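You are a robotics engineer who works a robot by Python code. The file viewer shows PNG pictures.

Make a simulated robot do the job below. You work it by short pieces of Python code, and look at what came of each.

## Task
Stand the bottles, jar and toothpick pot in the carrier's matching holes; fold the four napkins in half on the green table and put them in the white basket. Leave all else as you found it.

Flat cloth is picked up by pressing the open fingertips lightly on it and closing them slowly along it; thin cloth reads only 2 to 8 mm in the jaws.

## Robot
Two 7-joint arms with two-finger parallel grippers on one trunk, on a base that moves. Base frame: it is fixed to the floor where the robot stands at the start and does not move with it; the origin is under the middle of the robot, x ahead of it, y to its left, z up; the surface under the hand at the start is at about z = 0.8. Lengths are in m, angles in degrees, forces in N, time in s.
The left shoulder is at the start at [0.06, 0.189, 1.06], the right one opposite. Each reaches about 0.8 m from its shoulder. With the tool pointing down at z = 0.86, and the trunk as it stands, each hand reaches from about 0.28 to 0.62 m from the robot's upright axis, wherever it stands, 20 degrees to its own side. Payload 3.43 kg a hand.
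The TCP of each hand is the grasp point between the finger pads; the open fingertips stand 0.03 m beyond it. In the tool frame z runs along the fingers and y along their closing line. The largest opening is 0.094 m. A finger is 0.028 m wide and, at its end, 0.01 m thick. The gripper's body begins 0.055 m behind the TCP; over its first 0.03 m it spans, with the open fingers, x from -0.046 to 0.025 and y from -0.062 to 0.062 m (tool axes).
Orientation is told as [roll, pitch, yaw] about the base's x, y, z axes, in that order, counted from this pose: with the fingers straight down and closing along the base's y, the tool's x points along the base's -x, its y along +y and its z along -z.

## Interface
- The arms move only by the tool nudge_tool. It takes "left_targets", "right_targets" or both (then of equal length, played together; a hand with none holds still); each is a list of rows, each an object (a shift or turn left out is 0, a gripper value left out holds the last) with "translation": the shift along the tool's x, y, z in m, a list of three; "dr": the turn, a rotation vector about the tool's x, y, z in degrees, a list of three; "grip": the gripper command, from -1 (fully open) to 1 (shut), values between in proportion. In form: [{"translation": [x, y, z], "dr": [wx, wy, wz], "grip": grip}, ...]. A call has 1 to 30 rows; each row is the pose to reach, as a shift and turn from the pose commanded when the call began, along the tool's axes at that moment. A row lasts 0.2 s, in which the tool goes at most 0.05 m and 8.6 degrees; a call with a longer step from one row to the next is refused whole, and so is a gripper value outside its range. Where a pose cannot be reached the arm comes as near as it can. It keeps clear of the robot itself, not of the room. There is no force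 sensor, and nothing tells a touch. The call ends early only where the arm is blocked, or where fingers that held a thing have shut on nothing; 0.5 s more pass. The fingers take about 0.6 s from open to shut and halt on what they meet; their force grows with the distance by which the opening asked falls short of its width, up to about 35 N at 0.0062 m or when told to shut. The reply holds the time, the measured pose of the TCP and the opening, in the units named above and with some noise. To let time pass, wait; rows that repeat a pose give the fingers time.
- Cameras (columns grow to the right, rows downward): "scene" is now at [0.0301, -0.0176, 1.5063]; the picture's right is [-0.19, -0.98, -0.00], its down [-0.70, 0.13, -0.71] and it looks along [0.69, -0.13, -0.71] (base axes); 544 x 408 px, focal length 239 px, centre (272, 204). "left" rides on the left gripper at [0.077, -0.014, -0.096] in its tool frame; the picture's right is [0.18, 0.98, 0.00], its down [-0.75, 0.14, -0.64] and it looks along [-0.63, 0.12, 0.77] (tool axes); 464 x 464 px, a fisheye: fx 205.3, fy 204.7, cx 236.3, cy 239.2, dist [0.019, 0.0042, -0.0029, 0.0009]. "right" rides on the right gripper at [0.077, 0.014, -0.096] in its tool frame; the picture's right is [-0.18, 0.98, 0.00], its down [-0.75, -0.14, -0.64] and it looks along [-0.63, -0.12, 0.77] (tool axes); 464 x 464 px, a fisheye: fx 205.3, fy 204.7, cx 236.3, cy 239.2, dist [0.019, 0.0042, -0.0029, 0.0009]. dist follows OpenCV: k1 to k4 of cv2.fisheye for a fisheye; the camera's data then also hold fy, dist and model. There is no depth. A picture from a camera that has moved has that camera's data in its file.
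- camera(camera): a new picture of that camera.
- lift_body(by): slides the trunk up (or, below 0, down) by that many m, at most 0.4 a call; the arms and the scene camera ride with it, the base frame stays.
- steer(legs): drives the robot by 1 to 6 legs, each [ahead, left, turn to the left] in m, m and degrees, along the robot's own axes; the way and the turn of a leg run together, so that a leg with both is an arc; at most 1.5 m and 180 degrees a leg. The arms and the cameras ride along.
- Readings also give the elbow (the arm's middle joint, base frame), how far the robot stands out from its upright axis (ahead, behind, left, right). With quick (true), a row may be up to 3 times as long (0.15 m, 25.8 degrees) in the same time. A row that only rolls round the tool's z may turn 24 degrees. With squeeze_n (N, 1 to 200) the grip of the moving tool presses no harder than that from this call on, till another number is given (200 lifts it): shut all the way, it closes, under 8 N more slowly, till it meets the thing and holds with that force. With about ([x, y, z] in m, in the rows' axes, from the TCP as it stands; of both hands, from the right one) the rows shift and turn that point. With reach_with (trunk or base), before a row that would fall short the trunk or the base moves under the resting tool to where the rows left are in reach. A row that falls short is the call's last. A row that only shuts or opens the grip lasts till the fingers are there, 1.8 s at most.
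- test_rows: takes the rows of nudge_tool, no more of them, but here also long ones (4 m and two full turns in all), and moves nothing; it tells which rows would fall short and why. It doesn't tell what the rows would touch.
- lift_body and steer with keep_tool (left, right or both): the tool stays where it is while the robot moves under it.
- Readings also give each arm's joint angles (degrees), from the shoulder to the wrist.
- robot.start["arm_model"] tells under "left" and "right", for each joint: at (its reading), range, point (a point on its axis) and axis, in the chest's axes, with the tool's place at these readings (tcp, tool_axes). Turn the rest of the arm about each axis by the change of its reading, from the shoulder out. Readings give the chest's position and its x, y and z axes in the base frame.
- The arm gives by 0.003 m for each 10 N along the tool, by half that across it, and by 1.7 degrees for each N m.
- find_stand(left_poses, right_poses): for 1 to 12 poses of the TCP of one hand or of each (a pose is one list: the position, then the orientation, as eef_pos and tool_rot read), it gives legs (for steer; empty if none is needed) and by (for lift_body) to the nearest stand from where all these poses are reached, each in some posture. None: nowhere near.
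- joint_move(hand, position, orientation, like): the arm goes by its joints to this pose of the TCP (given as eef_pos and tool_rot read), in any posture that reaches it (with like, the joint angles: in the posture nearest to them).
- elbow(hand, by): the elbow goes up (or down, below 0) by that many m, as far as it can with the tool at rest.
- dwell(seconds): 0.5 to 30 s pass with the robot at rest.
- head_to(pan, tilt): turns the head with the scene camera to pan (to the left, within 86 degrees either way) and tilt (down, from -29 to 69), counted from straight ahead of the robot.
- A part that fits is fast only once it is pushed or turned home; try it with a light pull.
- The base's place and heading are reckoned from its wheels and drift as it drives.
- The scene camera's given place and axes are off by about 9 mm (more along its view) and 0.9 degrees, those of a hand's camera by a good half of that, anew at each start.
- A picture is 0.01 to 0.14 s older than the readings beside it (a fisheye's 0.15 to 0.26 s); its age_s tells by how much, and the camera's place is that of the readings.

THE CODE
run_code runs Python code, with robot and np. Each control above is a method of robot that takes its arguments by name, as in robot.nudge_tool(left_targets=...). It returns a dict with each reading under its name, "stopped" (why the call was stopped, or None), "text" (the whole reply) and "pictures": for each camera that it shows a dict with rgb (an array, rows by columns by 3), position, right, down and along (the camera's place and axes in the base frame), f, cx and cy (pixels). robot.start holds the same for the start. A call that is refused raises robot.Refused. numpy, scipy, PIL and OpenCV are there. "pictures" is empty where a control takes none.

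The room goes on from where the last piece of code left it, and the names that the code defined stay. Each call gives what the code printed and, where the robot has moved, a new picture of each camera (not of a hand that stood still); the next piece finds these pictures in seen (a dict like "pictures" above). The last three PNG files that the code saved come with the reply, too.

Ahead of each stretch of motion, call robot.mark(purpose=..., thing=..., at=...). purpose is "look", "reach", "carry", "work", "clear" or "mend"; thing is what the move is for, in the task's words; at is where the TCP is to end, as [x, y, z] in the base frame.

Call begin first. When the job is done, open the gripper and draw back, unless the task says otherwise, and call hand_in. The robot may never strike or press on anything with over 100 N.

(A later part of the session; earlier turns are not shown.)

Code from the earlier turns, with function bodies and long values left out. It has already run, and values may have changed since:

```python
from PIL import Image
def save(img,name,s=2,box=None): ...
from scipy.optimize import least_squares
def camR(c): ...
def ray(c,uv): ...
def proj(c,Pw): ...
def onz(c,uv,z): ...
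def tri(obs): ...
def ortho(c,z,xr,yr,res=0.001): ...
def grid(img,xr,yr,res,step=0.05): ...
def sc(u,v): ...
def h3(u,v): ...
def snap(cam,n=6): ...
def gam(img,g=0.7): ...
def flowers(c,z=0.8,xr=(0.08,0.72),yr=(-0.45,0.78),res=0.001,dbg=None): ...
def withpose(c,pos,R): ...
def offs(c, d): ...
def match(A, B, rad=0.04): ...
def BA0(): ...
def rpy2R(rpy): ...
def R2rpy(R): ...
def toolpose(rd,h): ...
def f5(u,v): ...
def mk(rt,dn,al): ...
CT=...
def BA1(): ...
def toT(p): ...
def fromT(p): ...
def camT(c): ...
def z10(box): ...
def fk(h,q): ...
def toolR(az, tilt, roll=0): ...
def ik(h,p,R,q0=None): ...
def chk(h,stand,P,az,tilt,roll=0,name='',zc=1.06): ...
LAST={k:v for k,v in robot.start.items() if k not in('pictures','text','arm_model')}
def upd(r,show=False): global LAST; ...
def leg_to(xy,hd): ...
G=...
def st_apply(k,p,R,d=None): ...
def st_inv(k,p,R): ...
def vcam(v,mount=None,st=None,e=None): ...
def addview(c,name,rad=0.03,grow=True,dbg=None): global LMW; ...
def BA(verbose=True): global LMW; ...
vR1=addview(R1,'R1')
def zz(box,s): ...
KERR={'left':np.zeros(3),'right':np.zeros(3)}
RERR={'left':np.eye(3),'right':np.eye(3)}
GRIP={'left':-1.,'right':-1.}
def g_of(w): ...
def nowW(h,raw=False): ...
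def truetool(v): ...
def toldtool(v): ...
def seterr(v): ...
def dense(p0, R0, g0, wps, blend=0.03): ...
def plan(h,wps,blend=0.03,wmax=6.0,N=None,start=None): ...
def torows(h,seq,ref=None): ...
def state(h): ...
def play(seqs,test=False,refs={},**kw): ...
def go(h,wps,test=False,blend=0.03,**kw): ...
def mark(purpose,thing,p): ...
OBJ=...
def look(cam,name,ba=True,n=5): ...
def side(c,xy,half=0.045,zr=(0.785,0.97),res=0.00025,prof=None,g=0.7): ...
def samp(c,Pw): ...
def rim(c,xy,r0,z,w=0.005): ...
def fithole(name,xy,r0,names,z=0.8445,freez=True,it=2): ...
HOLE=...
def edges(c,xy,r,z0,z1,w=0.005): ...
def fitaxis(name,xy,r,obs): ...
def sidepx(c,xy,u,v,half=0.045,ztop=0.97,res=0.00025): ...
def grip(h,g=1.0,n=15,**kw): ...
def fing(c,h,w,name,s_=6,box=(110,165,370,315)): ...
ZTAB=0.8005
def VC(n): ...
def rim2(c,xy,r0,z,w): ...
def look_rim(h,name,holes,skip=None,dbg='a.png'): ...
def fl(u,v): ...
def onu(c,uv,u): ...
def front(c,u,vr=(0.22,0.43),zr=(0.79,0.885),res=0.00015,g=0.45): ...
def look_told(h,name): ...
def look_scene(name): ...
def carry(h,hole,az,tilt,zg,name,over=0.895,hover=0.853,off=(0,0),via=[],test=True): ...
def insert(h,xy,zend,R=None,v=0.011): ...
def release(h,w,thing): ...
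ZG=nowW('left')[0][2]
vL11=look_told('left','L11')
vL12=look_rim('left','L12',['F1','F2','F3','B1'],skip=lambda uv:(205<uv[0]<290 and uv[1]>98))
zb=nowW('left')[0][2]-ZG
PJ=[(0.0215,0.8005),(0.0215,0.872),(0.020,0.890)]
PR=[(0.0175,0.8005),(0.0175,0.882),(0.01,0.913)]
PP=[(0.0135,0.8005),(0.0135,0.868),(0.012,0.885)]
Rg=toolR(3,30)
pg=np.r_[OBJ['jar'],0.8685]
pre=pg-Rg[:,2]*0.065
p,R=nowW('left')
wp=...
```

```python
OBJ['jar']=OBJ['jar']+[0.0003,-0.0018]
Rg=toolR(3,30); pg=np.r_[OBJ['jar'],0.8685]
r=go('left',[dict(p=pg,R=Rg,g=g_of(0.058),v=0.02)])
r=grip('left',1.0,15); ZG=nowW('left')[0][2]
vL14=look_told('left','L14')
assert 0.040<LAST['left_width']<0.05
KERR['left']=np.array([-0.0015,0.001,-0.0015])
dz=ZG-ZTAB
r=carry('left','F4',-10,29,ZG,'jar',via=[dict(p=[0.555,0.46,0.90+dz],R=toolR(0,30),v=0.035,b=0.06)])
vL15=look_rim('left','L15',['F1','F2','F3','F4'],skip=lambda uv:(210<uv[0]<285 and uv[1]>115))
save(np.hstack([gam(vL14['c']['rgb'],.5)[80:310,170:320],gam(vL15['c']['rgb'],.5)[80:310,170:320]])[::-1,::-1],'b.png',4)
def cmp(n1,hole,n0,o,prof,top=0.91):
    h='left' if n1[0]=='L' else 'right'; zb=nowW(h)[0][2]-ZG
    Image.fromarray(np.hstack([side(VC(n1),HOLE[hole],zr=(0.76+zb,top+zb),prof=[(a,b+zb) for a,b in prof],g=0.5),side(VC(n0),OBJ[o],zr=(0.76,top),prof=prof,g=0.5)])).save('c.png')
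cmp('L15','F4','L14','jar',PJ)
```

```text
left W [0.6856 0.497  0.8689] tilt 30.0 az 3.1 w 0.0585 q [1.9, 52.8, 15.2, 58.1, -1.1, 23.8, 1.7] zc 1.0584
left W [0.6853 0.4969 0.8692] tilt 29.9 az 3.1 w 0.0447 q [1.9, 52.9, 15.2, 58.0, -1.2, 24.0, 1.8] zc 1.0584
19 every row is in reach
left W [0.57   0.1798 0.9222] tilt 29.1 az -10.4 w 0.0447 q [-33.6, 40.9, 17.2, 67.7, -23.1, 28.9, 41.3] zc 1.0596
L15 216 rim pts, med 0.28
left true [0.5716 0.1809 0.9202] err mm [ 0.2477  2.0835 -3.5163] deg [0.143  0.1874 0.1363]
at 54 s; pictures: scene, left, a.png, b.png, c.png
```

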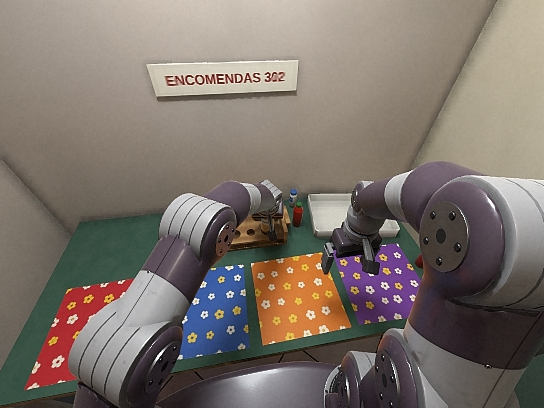

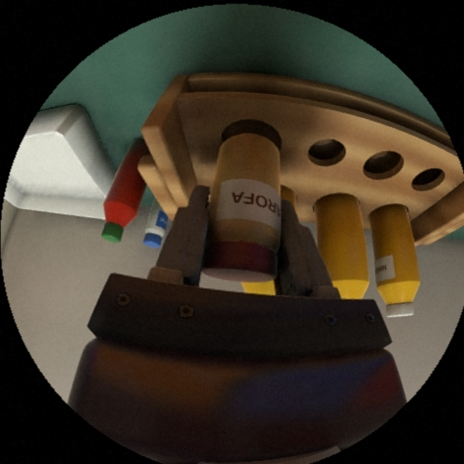

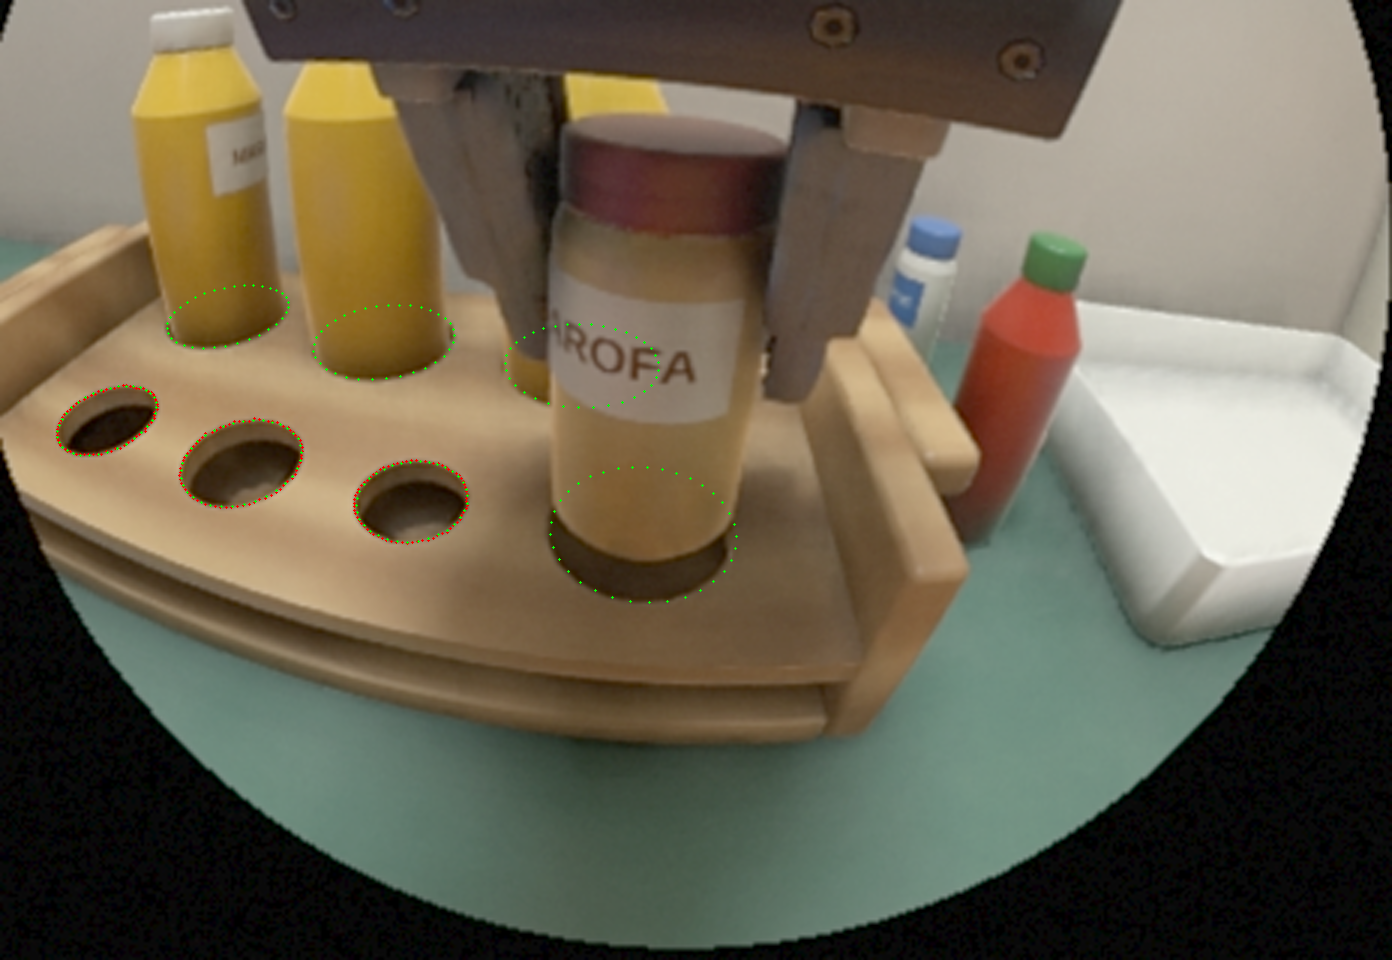

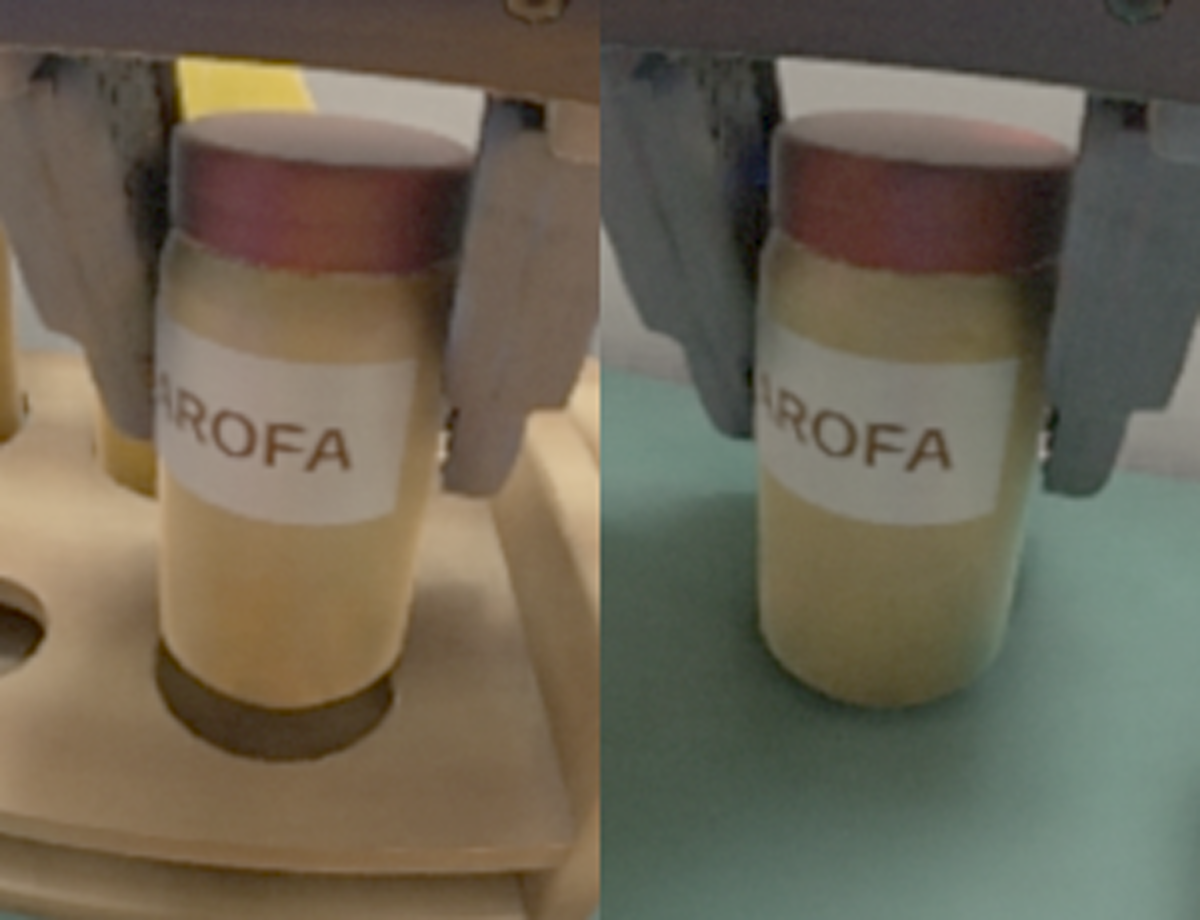

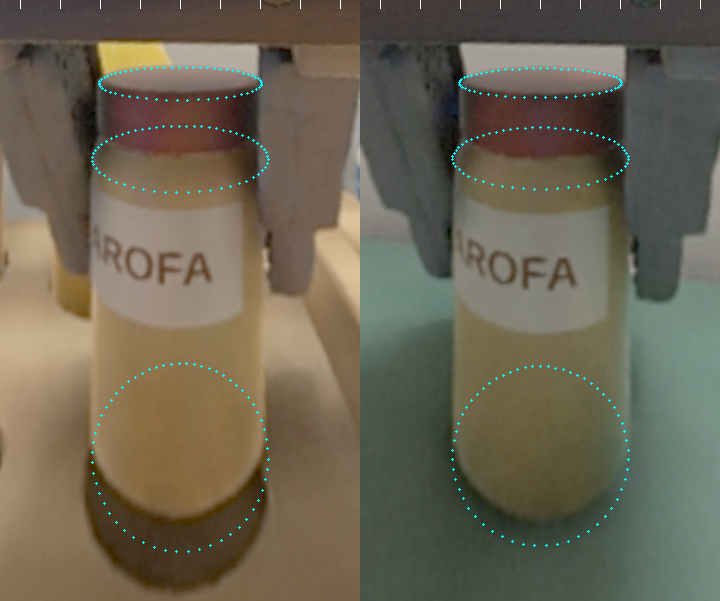

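```python
r=insert('left',(0.570,0.1812),0.8825,toolR(-10,29.5))
```

```text
left W [0.5708 0.1808 0.8828] tilt 29.4 az -9.2 w 0.0447 q [-34.0, 43.4, 20.3, 66.7, -28.9, 25.0, 47.5] zc 1.0596
short by 0.3 mm
at 55 s; pictures: scene, left
```

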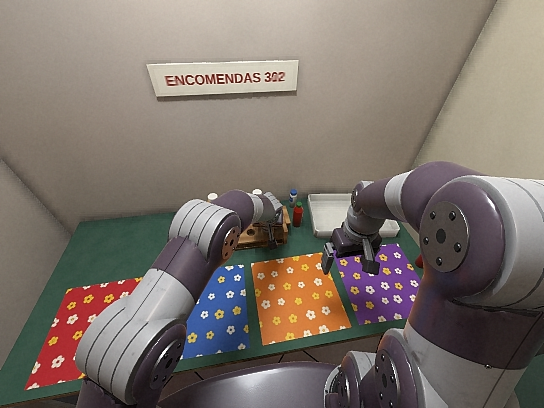

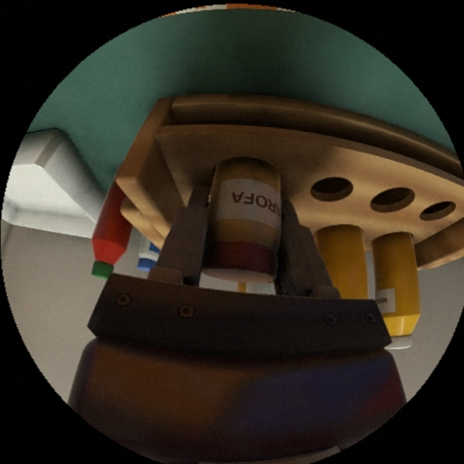

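```python
print('handle corner',tri([(VC('L6'),fl(1198,618)),(VC('L4'),fl(1137,706)),(VC('L15'),fl(977,452))]))
print('handle far',tri([(VC('L6'),fl(1029,390)),(VC('L4'),fl(992,492))]))
print('back edge',onz(VC('L6'),fl(1060,373),ZTAB),onz(VC('L15'),fl(965,342),ZTAB),onz(VC('L4'),fl(800,462),ZTAB))
xr=(0.45,0.80); yr=(-0.40,0.15)
Image.fromarray(np.vstack([grid(ortho(VC(n),0.845,xr,yr,0.0005),xr,yr,0.0005,0.05) for n in ('L15','S4')])).save('a.png')
Image.fromarray(np.vstack([grid(ortho(VC(n),0.845,xr,yr,0.0005),xr,yr,0.0005,0.05) for n in ('left0','scene0')])).save('b.png')
```

```text
handle corner (array([0.5699, 0.1   , 0.8732]), [0.3, 1.6, 1.4])
handle far (array([0.652 , 0.0986, 0.8733]), [0.2, 0.2])
back edge [ 0.7544 -0.0237  0.8005] [ 0.756  -0.0032  0.8005] [0.7568 0.1207 0.8005]
at 55 s; pictures: a.png, b.png
```

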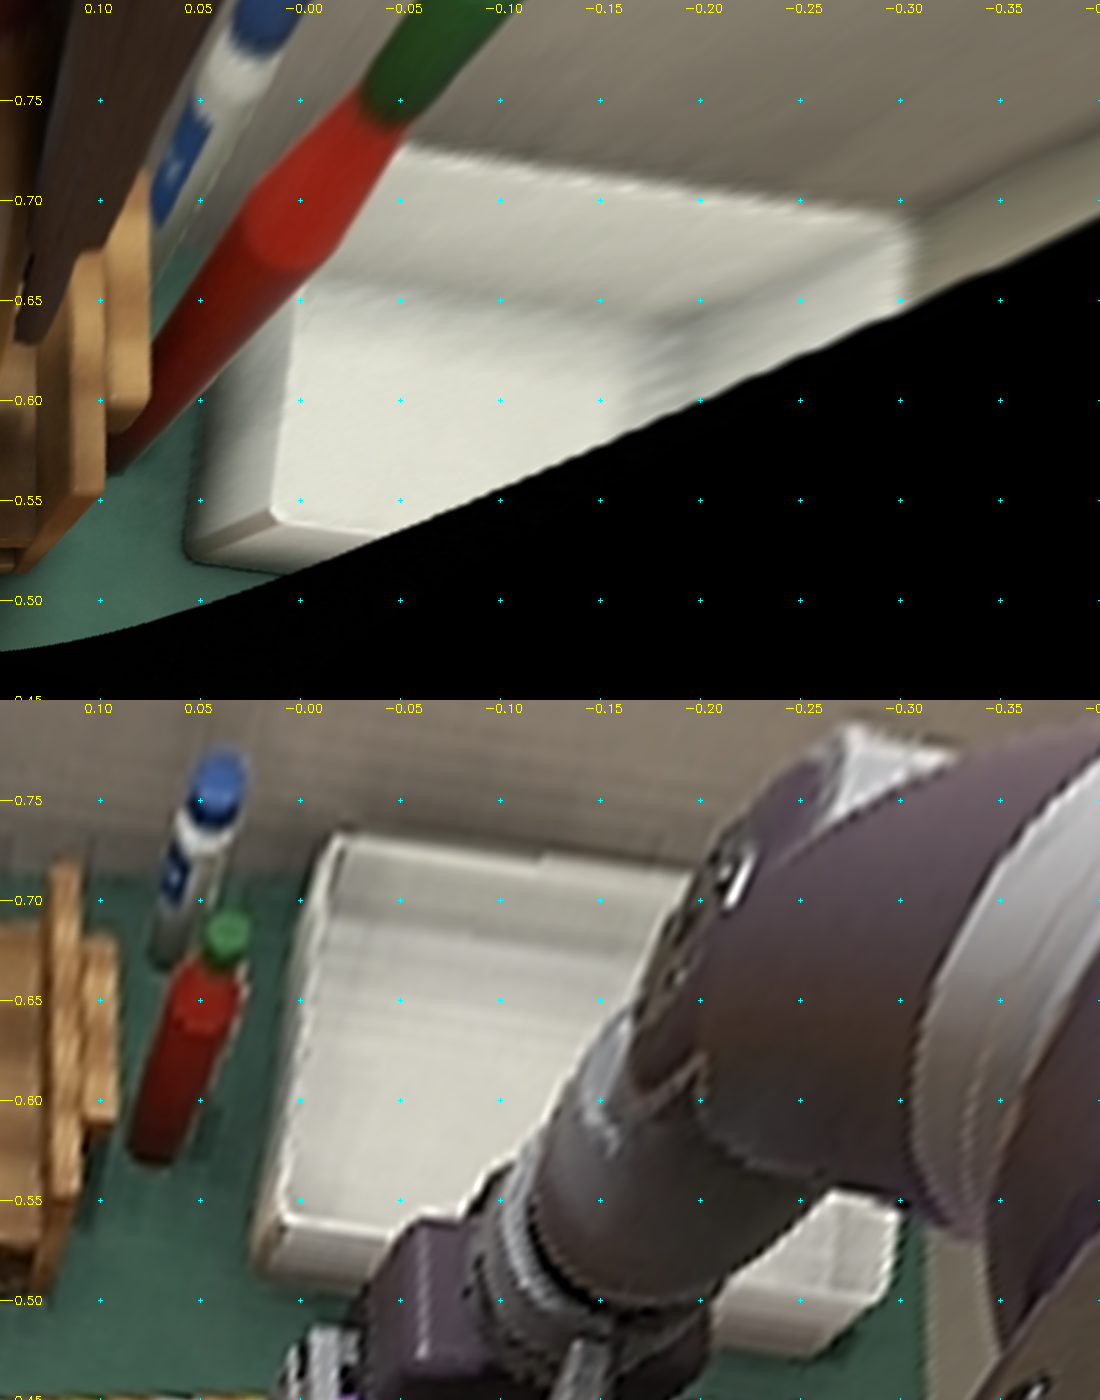

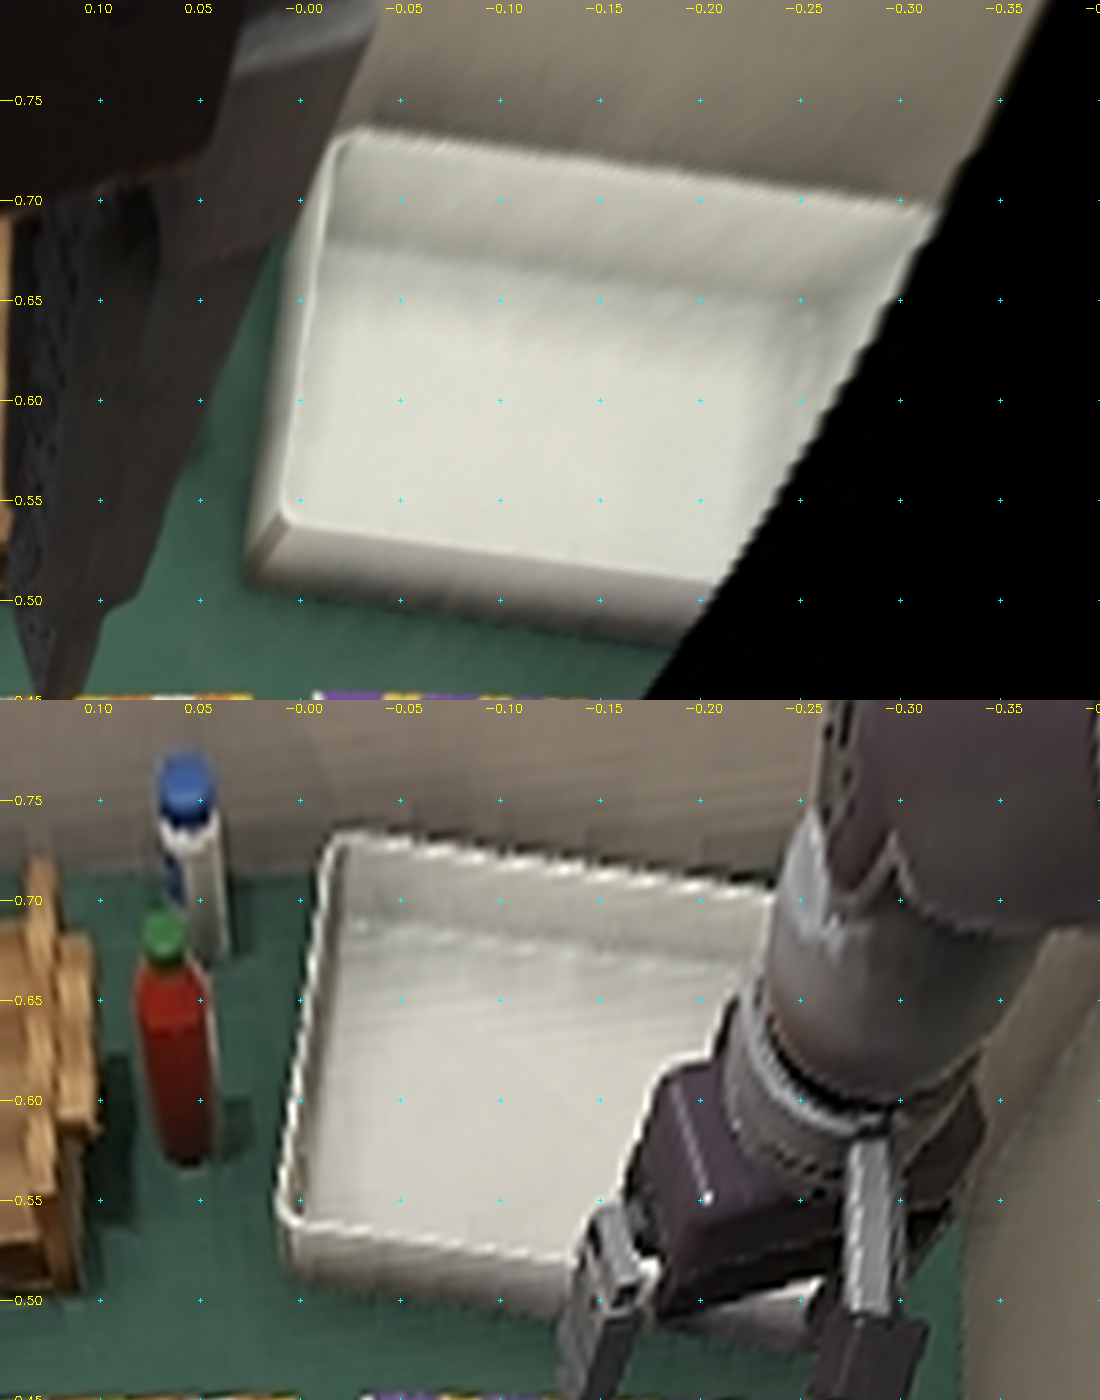

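```python
f6=zz((110,165),6)
for h,P_ in (('right',[(1110,150),(1172,147),(1245,255),(1298,260),(1400,430),(1478,545),(1505,550),(345,280),(300,290),(232,410),(183,440),(100,610),(42,730)]),('left',[(376,102),(305,97),(216,212),(163,222),(0,470),(1207,247),(1275,268),(1345,395),(1398,420),(1555,710)])):
    ct=offs(CT[h],G['mount'][h]); print(h)
    for uv in P_: print(uv,onu(ct,f6(*uv),0.014))
# two-sided triangulation of the step by mirror symmetry
for h,a,b in (('right',(1298,260),(183,440)),('left',(1398,420),(163,222)),('right',(1245,255),(232,410)),('left',(1345,395),(216,212))):
    ct=offs(CT[h],G['mount'][h]); s=least_squares(lambda p:np.r_[proj(ct,p)-f6(*a),proj(ct,p*[1,-1,1])-f6(*b)],[0.014,0.06,0]); print(h,s.x,s.fun)
```

```text
right
(1110, 150) [0.014  0.0469 0.0291]
(1172, 147) [0.014  0.0541 0.0279]
(1245, 255) [0.014  0.0546 0.0036]
(1298, 260) [0.014  0.0595 0.0015]
(1400, 430) [ 0.014   0.059  -0.0251]
(1478, 545) [ 0.014   0.0599 -0.0391]
(1505, 550) [ 0.014   0.0618 -0.0401]
(345, 280) [ 0.014  -0.0468  0.0294]
(300, 290) [ 0.014  -0.0531  0.0293]
(232, 410) [ 0.014  -0.0544  0.0052]
(183, 440) [ 0.014  -0.0594  0.0012]
(100, 610) [ 0.014  -0.0595 -0.0244]
(42, 730) [ 0.014  -0.0601 -0.039 ]
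left
(376, 102) [ 0.014  -0.0471  0.0298]
(305, 97) [ 0.014  -0.0549  0.029 ]
(216, 212) [ 0.014  -0.0556  0.0041]
(163, 222) [ 0.014  -0.0598  0.0014]
(0, 470) [ 0.014  -0.0594 -0.0319]
(1207, 247) [0.014  0.0466 0.0292]
(1275, 268) [0.014  0.0553 0.0278]
(1345, 395) [0.014  0.0547 0.0036]
(1398, 420) [0.014  0.0603 0.0009]
(1555, 710) [ 0.014   0.0605 -0.0367]
right [0.014  0.0595 0.0013] [ 0.0155  0.1158 -0.0238 -0.1279]
left [ 0.0153  0.0588 -0.0008] [ 0.0513 -0.2619 -0.0277  0.2306]
right [0.0122 0.0557 0.007 ] [-0.0907 -0.6749  0.1392  0.7366]
left [0.0128 0.0563 0.0058] [ 0.0515 -0.2598 -0.0281  0.2324]
at 55 s; pictures: none, as the robot has not moved
```

```python
r=release('left',0.053,'jar')
p,R=nowW('left')
wl=[dict(p=p-R[:,2]*0.10,v=0.028,b=0.03),dict(p=[0.43,0.58,0.99],R=toolR(0,5),g=g_of(0.053),v=0.045)]
seterr(vR1); KERR['right']=np.array([-0.0012,0,-0.0015]); RERR['right']=np.eye(3)
Rg=toolR(0,30); pg=np.r_[OBJ['red1'],0.872]; pre=pg-Rg[:,2]*0.088
sl=plan('left',wl); sr=plan('right',[dict(p=pre,R=Rg,g=g_of(0.05),v=0.035)])
p0,R0=nowW('right'); sr=[(p0,R0,GRIP['right'])]*max(0,len(sl)-len(sr))+sr
print(len(sl),len(sr)); play({'left':sl,'right':sr},test=True)
mark('reach','red bottle',pg)
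r=play({'left':sl,'right':sr})
vR2=look_told('right','R2'); vS5=look_scene('S5')
PR=[(0.0175,0.8005),(0.0175,0.885),(0.0095,0.914)]; PP=[(0.0135,0.8005),(0.0135,0.868),(0.0125,0.885)]
Image.fromarray(np.hstack([side(VC(n),OBJ[o],zr=(0.76,0.93),prof=pf,g=.6,half=0.05) for n,o,pf in (('R2','red1',PR),('R2','pot',PP),('L15','red1',PR))])).save('a.png')
```

```text
left W [0.5709 0.1813 0.8828] tilt 29.3 az -9.9 w 0.0528 q [-33.7, 43.3, 20.3, 66.9, -28.0, 24.5, 46.7] zc 1.0596
right true [0.3194 0.0249 1.0043] err mm [-1.3229 -0.0824 -0.1814] deg [ 0.2264 -0.0599 -0.0703]
14 14
14 every row is in reach
left W [0.4307 0.5807 0.9885] tilt 5.3 az 3.7 w 0.0528 q [16.7, 9.6, 19.3, 99.6, 2.0, 46.1, -18.3] zc 1.0597
right W [0.5703 0.0614 0.9497] tilt 29.8 az -0.1 w 0.0489 q [4.7, 24.0, 18.0, 93.7, 8.7, 14.6, -12.4] zc 1.0597
at 60 s; pictures: scene, right, left, a.png
```

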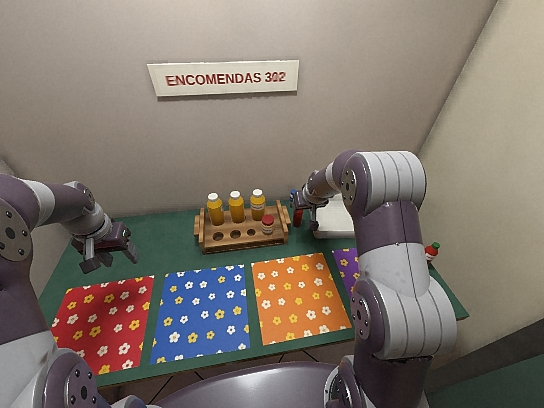

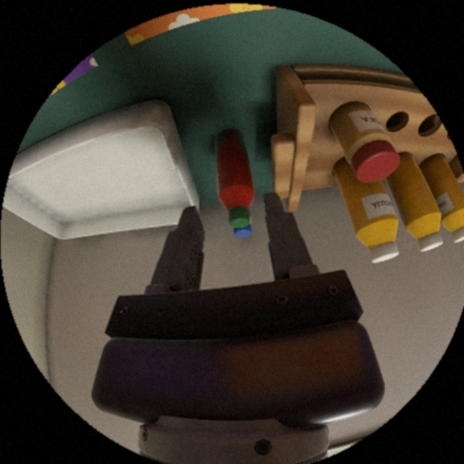

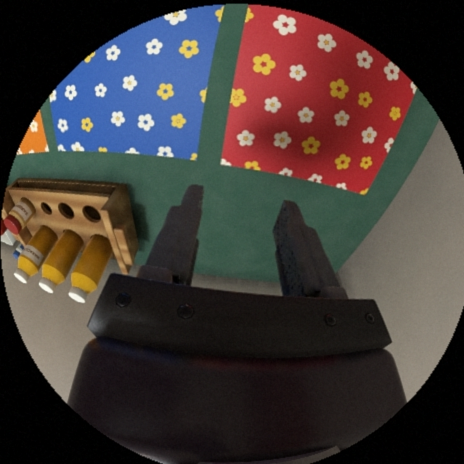

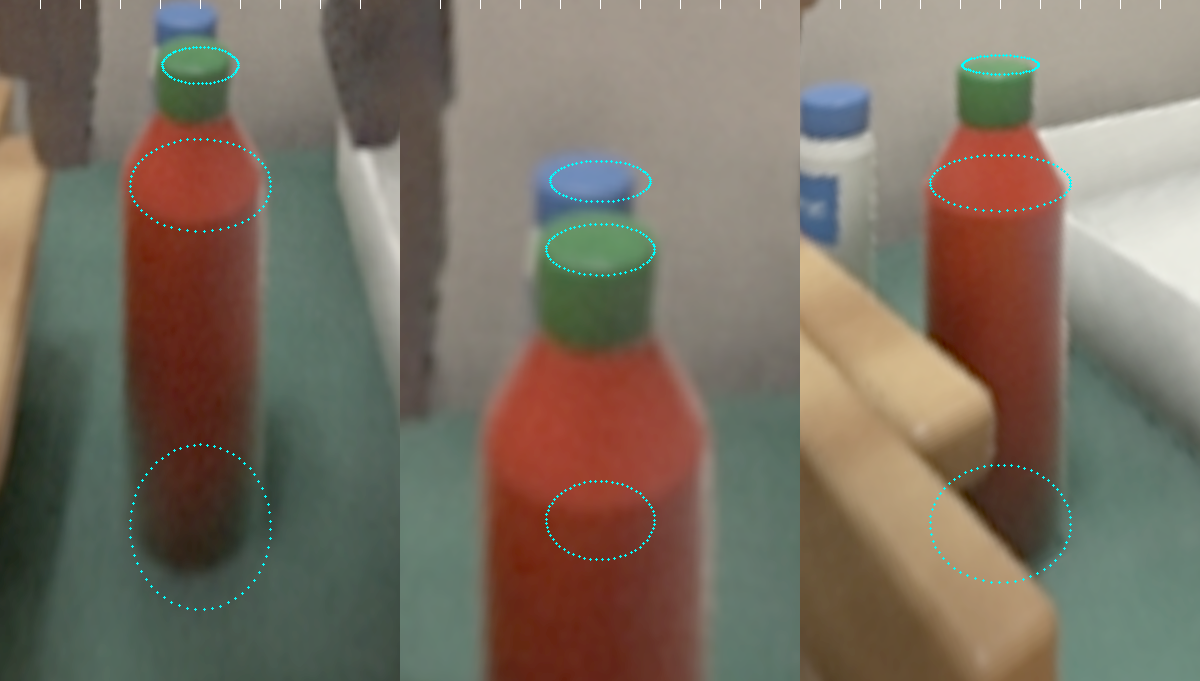

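```python
OBJ['red1']=np.array([0.618,0.0620])
Rg=toolR(0,30); pg=np.r_[OBJ['red1']-[0,0.0004],0.872]
p,R=nowW('right')
r=go('right',[dict(p=pg-Rg[:,2]*0.06,R=Rg,g=g_of(0.0455),v=0.02),dict(p=pg,v=0.018)])
assert abs(nowW('right')[0][2]-0.872)<0.003
r=grip('right',1.0,12); ZG=nowW('right')[0][2]
vR3=look_told('right','R3')
assert 0.032<LAST['right_width']<0.042
dz=ZG-ZTAB
r=carry('right','F1',10,30,ZG,'red bottle',over=0.922,via=[dict(p=[0.565,0.16,0.927+dz],v=0.035,b=0.05)])
vR4=look_rim('right','R4',['F1','F2','F3'],skip=lambda uv:(208<uv[0]<270 and uv[1]>118))
save(np.hstack([gam(vR3['c']['rgb'],.5)[80:310,160:310],gam(vR4['c']['rgb'],.5)[80:310,160:310]])[::-1,::-1],'b.png',4)
cmp('R4','F1','R3','red1',PR,0.93)
```

```text
right W [0.6187 0.0614 0.8718] tilt 30.2 az -0.2 w 0.0459 q [4.2, 39.7, 18.9, 80.8, 10.8, 10.4, -14.3] zc 1.0597
right W [0.6184 0.0617 0.8719] tilt 30.0 az 0.4 w 0.0384 q [4.3, 39.7, 19.0, 80.7, 12.0, 10.8, -15.4] zc 1.0597
18 every row is in reach
right W [0.5697 0.3544 0.9243] tilt 30.2 az 9.6 w 0.0384 q [-30.5, 38.9, 13.8, 77.9, -27.5, 23.1, 43.8] zc 1.0615
R4 140 rim pts, med 0.27
right true [0.5683 0.3514 0.9218] err mm [-2.2021 -2.4852 -4.3535] deg [ 0.0418  0.305  -0.1071]
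at 68 s; pictures: scene, right, a.png, b.png, c.png
```

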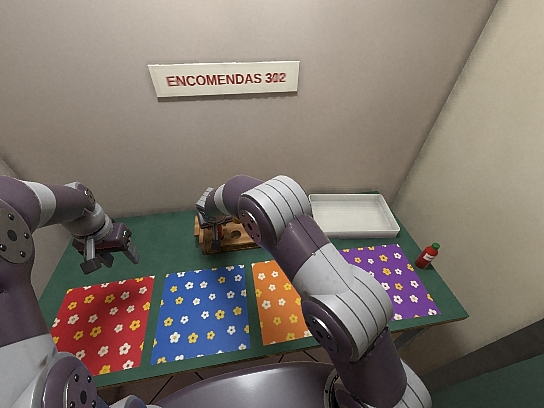

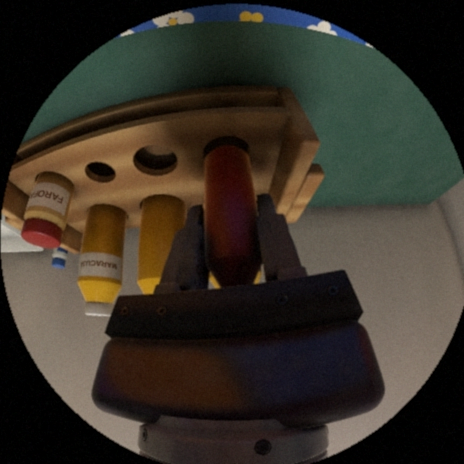

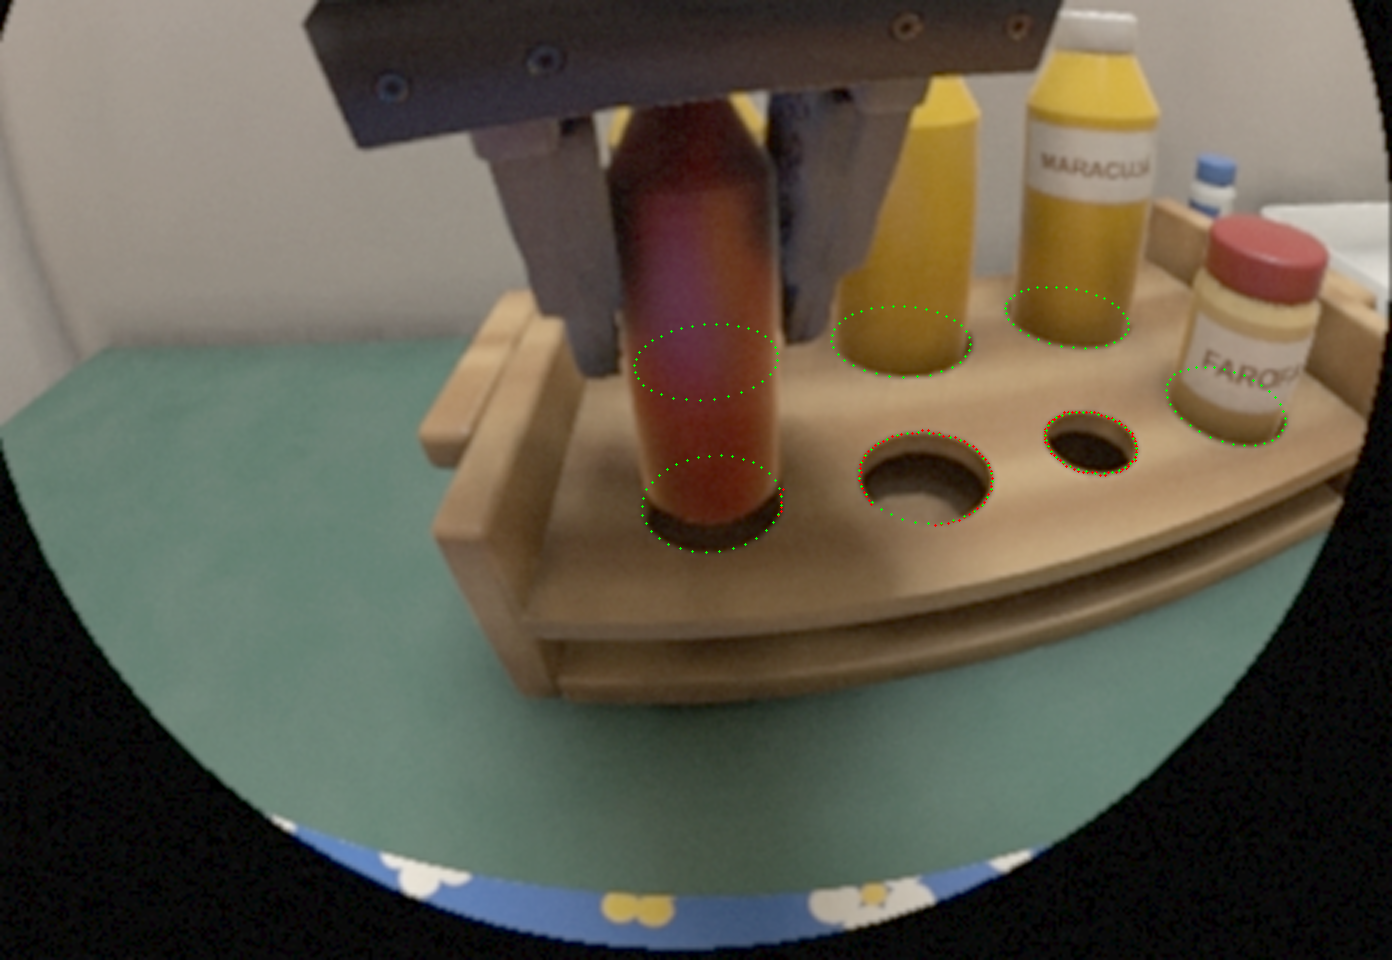

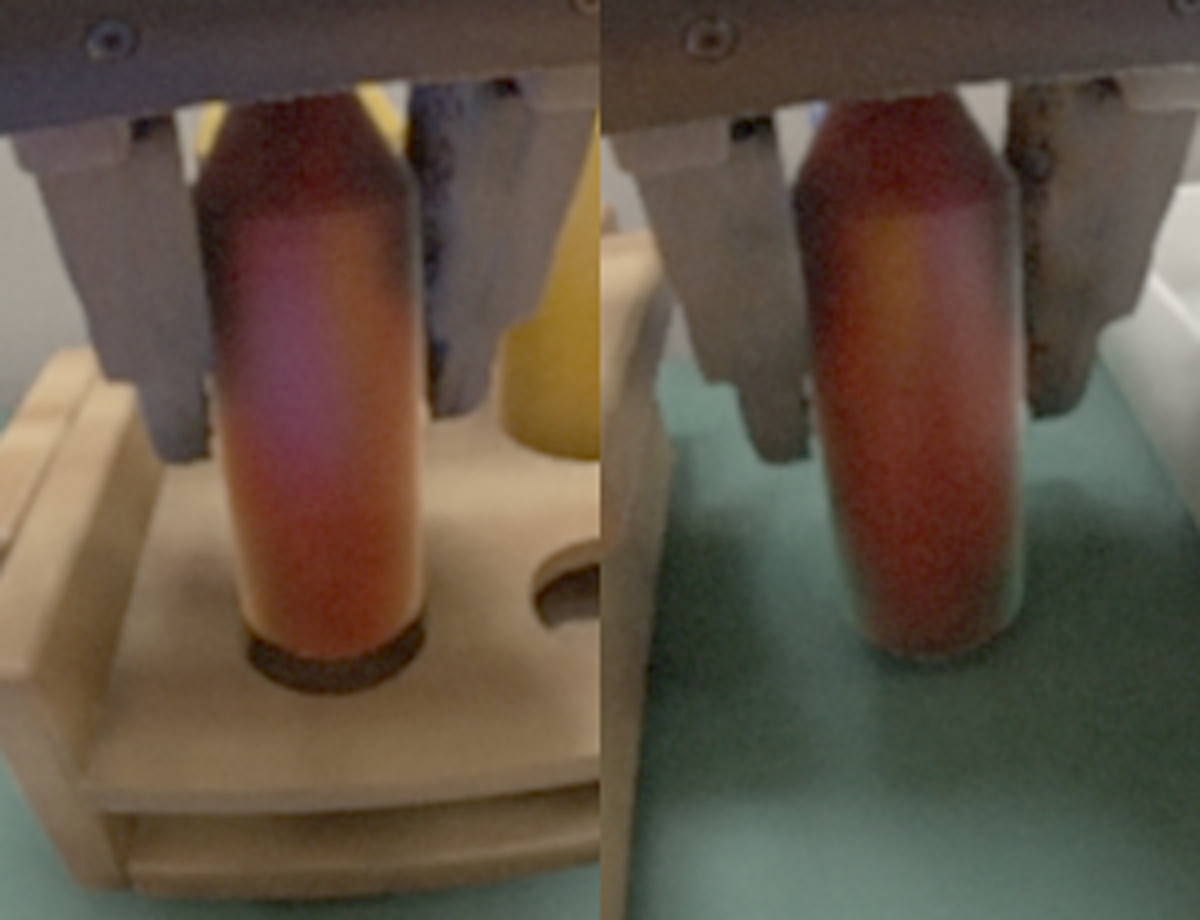

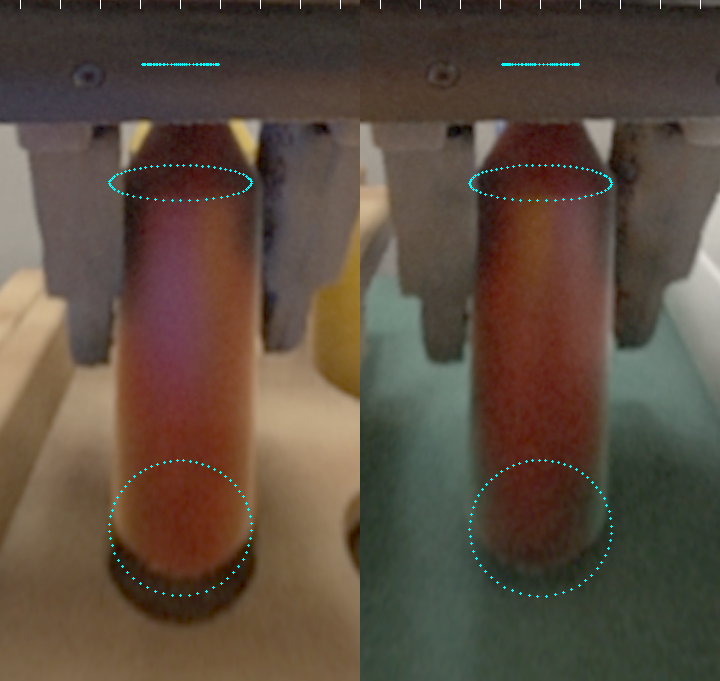

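```python
state('right'); print(ZG,KERR)
r=insert('right',(0.5693,0.3523),0.8845,toolR(10,30))
```

```text
right W [0.5687 0.352  0.9214] tilt 29.9 az 9.6 w 0.0384 q [-30.5, 38.9, 13.8, 77.9, -27.5, 23.1, 43.8] zc 1.0615
0.8718999999999998 {'left': array([ 0.0002,  0.0021, -0.0035]), 'right': array([-0.0022, -0.0025, -0.0044])}
right W [0.5702 0.3526 0.884 ] tilt 29.9 az 9.8 w 0.0384 q [-30.4, 41.9, 16.9, 76.0, -32.5, 19.3, 48.6] zc 1.0616
short by -0.5 mm
at 69 s; pictures: scene, right
```

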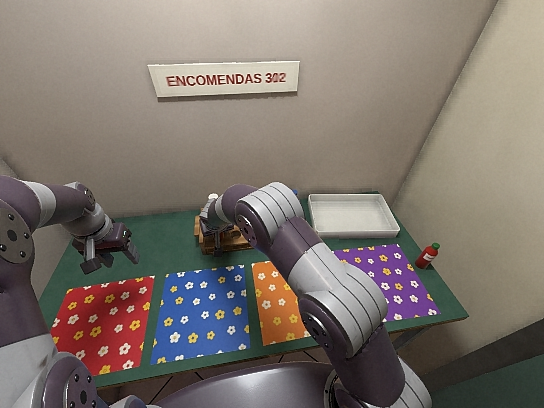

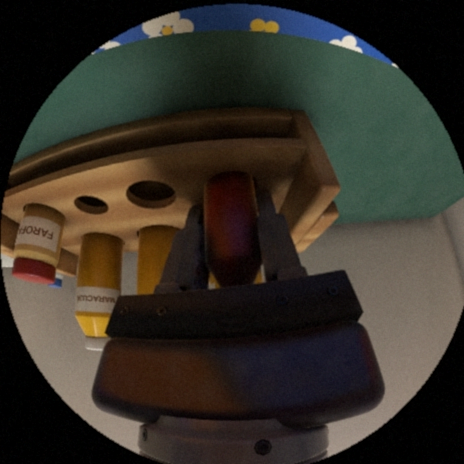

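```python
r=release('right',0.047,'red bottle')
KERR['right']=np.array([-0.003,-0.0015,-0.003]); RERR['right']=np.eye(3)
p,R=nowW('right')
Rg=toolR(0,30); pg=np.r_[OBJ['pot'],0.868]; pre=pg-Rg[:,2]*0.065
wp=[dict(p=p-R[:,2]*0.10,v=0.028,b=0.025),dict(p=[0.555,0.065,0.975],R=Rg,g=g_of(0.046),v=0.042,b=0.06),dict(p=pre,v=0.035)]
go('right',wp+[dict(p=pg)],test=True)
mark('reach','toothpick pot',pg)
r=go('right',wp)
vR5=look_told('right','R5')
Image.fromarray(np.hstack([side(VC(n),OBJ[o],zr=(0.76,0.91),prof=pf,g=.6,half=0.04) for n,o,pf in (('R5','pot',PP),('L6','pot',PP),('L4','pot',PP))])).save('a.png')
```

```text
right W [0.57   0.3528 0.884 ] tilt 29.9 az 9.8 w 0.0474 q [-30.4, 41.9, 16.8, 76.0, -32.4, 19.4, 48.6] zc 1.0615
17 every row is in reach
right W [0.6831 0.0525 0.9238] tilt 30.2 az 0.5 w 0.0474 q [4.6, 51.2, 5.7, 65.0, 5.3, 28.0, -8.4] zc 1.0614
at 74 s; pictures: scene, right, a.png
```

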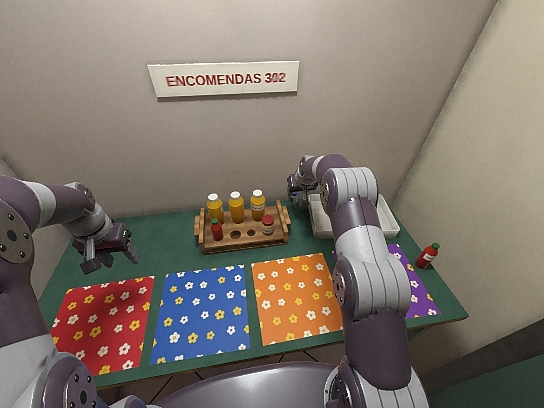

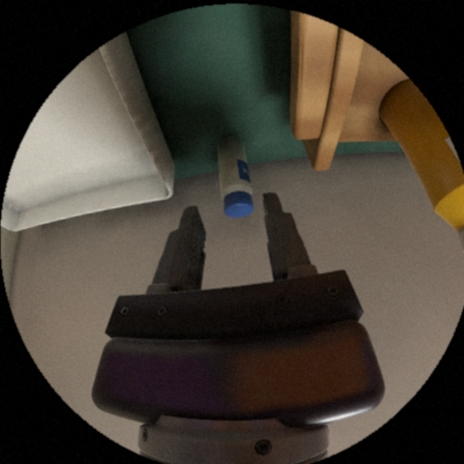

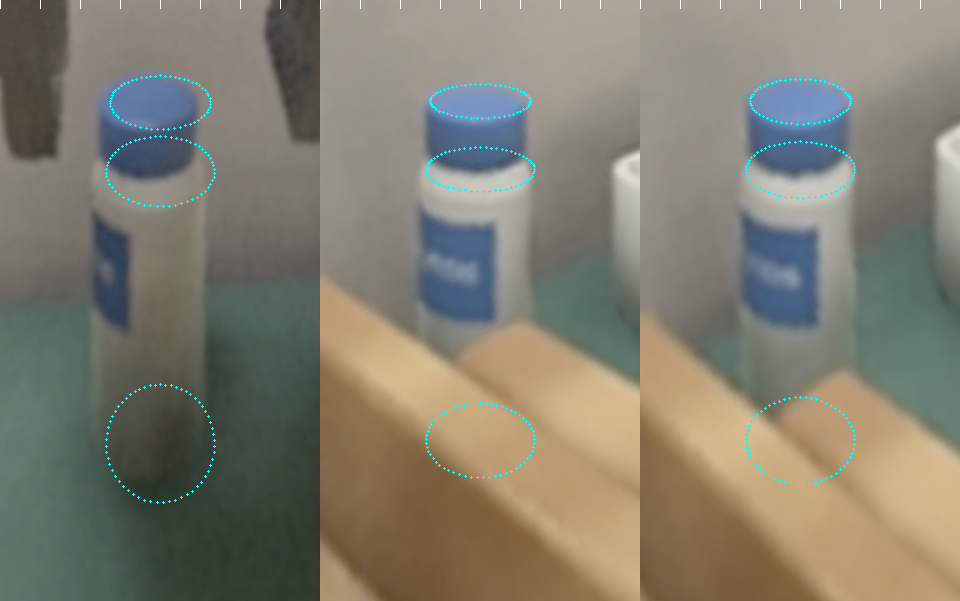

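```python
OBJ['pot']=np.array([0.7158,0.0554])
Rg=toolR(0,30); pg=np.r_[OBJ['pot'],0.868]
r=go('right',[dict(p=pg,R=Rg,g=g_of(0.041),v=0.02)])
r=grip('right',1.0,12); ZG=nowW('right')[0][2]
vR6=look_told('right','R6')
assert 0.024<LAST['right_width']<0.034
dz=ZG-ZTAB; KERR['right']=np.array([-0.0025,-0.0012,-0.0035])
r=carry('right','F3',5,30,ZG,'toothpick pot',over=0.922,hover=0.852,via=[dict(p=[0.56,0.09,0.927+dz],v=0.036,b=0.06)])
vR7=look_rim('right','R7',['F2','F3'],skip=lambda uv:(212<uv[0]<262 and uv[1]>142))
save(np.hstack([gam(vR6['c']['rgb'],.5)[100:310,160:310],gam(vR7['c']['rgb'],.5)[100:310,160:310]])[::-1,::-1],'b.png',4)
cmp('R7','F3','R6','pot',PP,0.91)
```

```text
right W [0.7157 0.0548 0.8677] tilt 29.8 az 0.5 w 0.0414 q [4.1, 65.6, 2.7, 51.4, 4.3, 30.5, -7.0] zc 1.0615
right W [0.7161 0.0549 0.8675] tilt 29.9 az -0.5 w 0.0276 q [4.0, 65.7, 2.7, 51.3, 3.3, 30.5, -6.2] zc 1.0614
18 every row is in reach
right W [0.5689 0.24   0.9198] tilt 30.0 az 5.2 w 0.0276 q [-18.4, 29.4, 20.4, 87.3, -26.5, 15.0, 37.3] zc 1.0613
R7 72 rim pts, med 0.21
right true [0.568  0.2398 0.9205] err mm [-3.0727 -0.8084 -3.1253] deg [-0.0839  0.2091  0.063 ]
at 81 s; pictures: scene, right, a.png, b.png, c.png
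```

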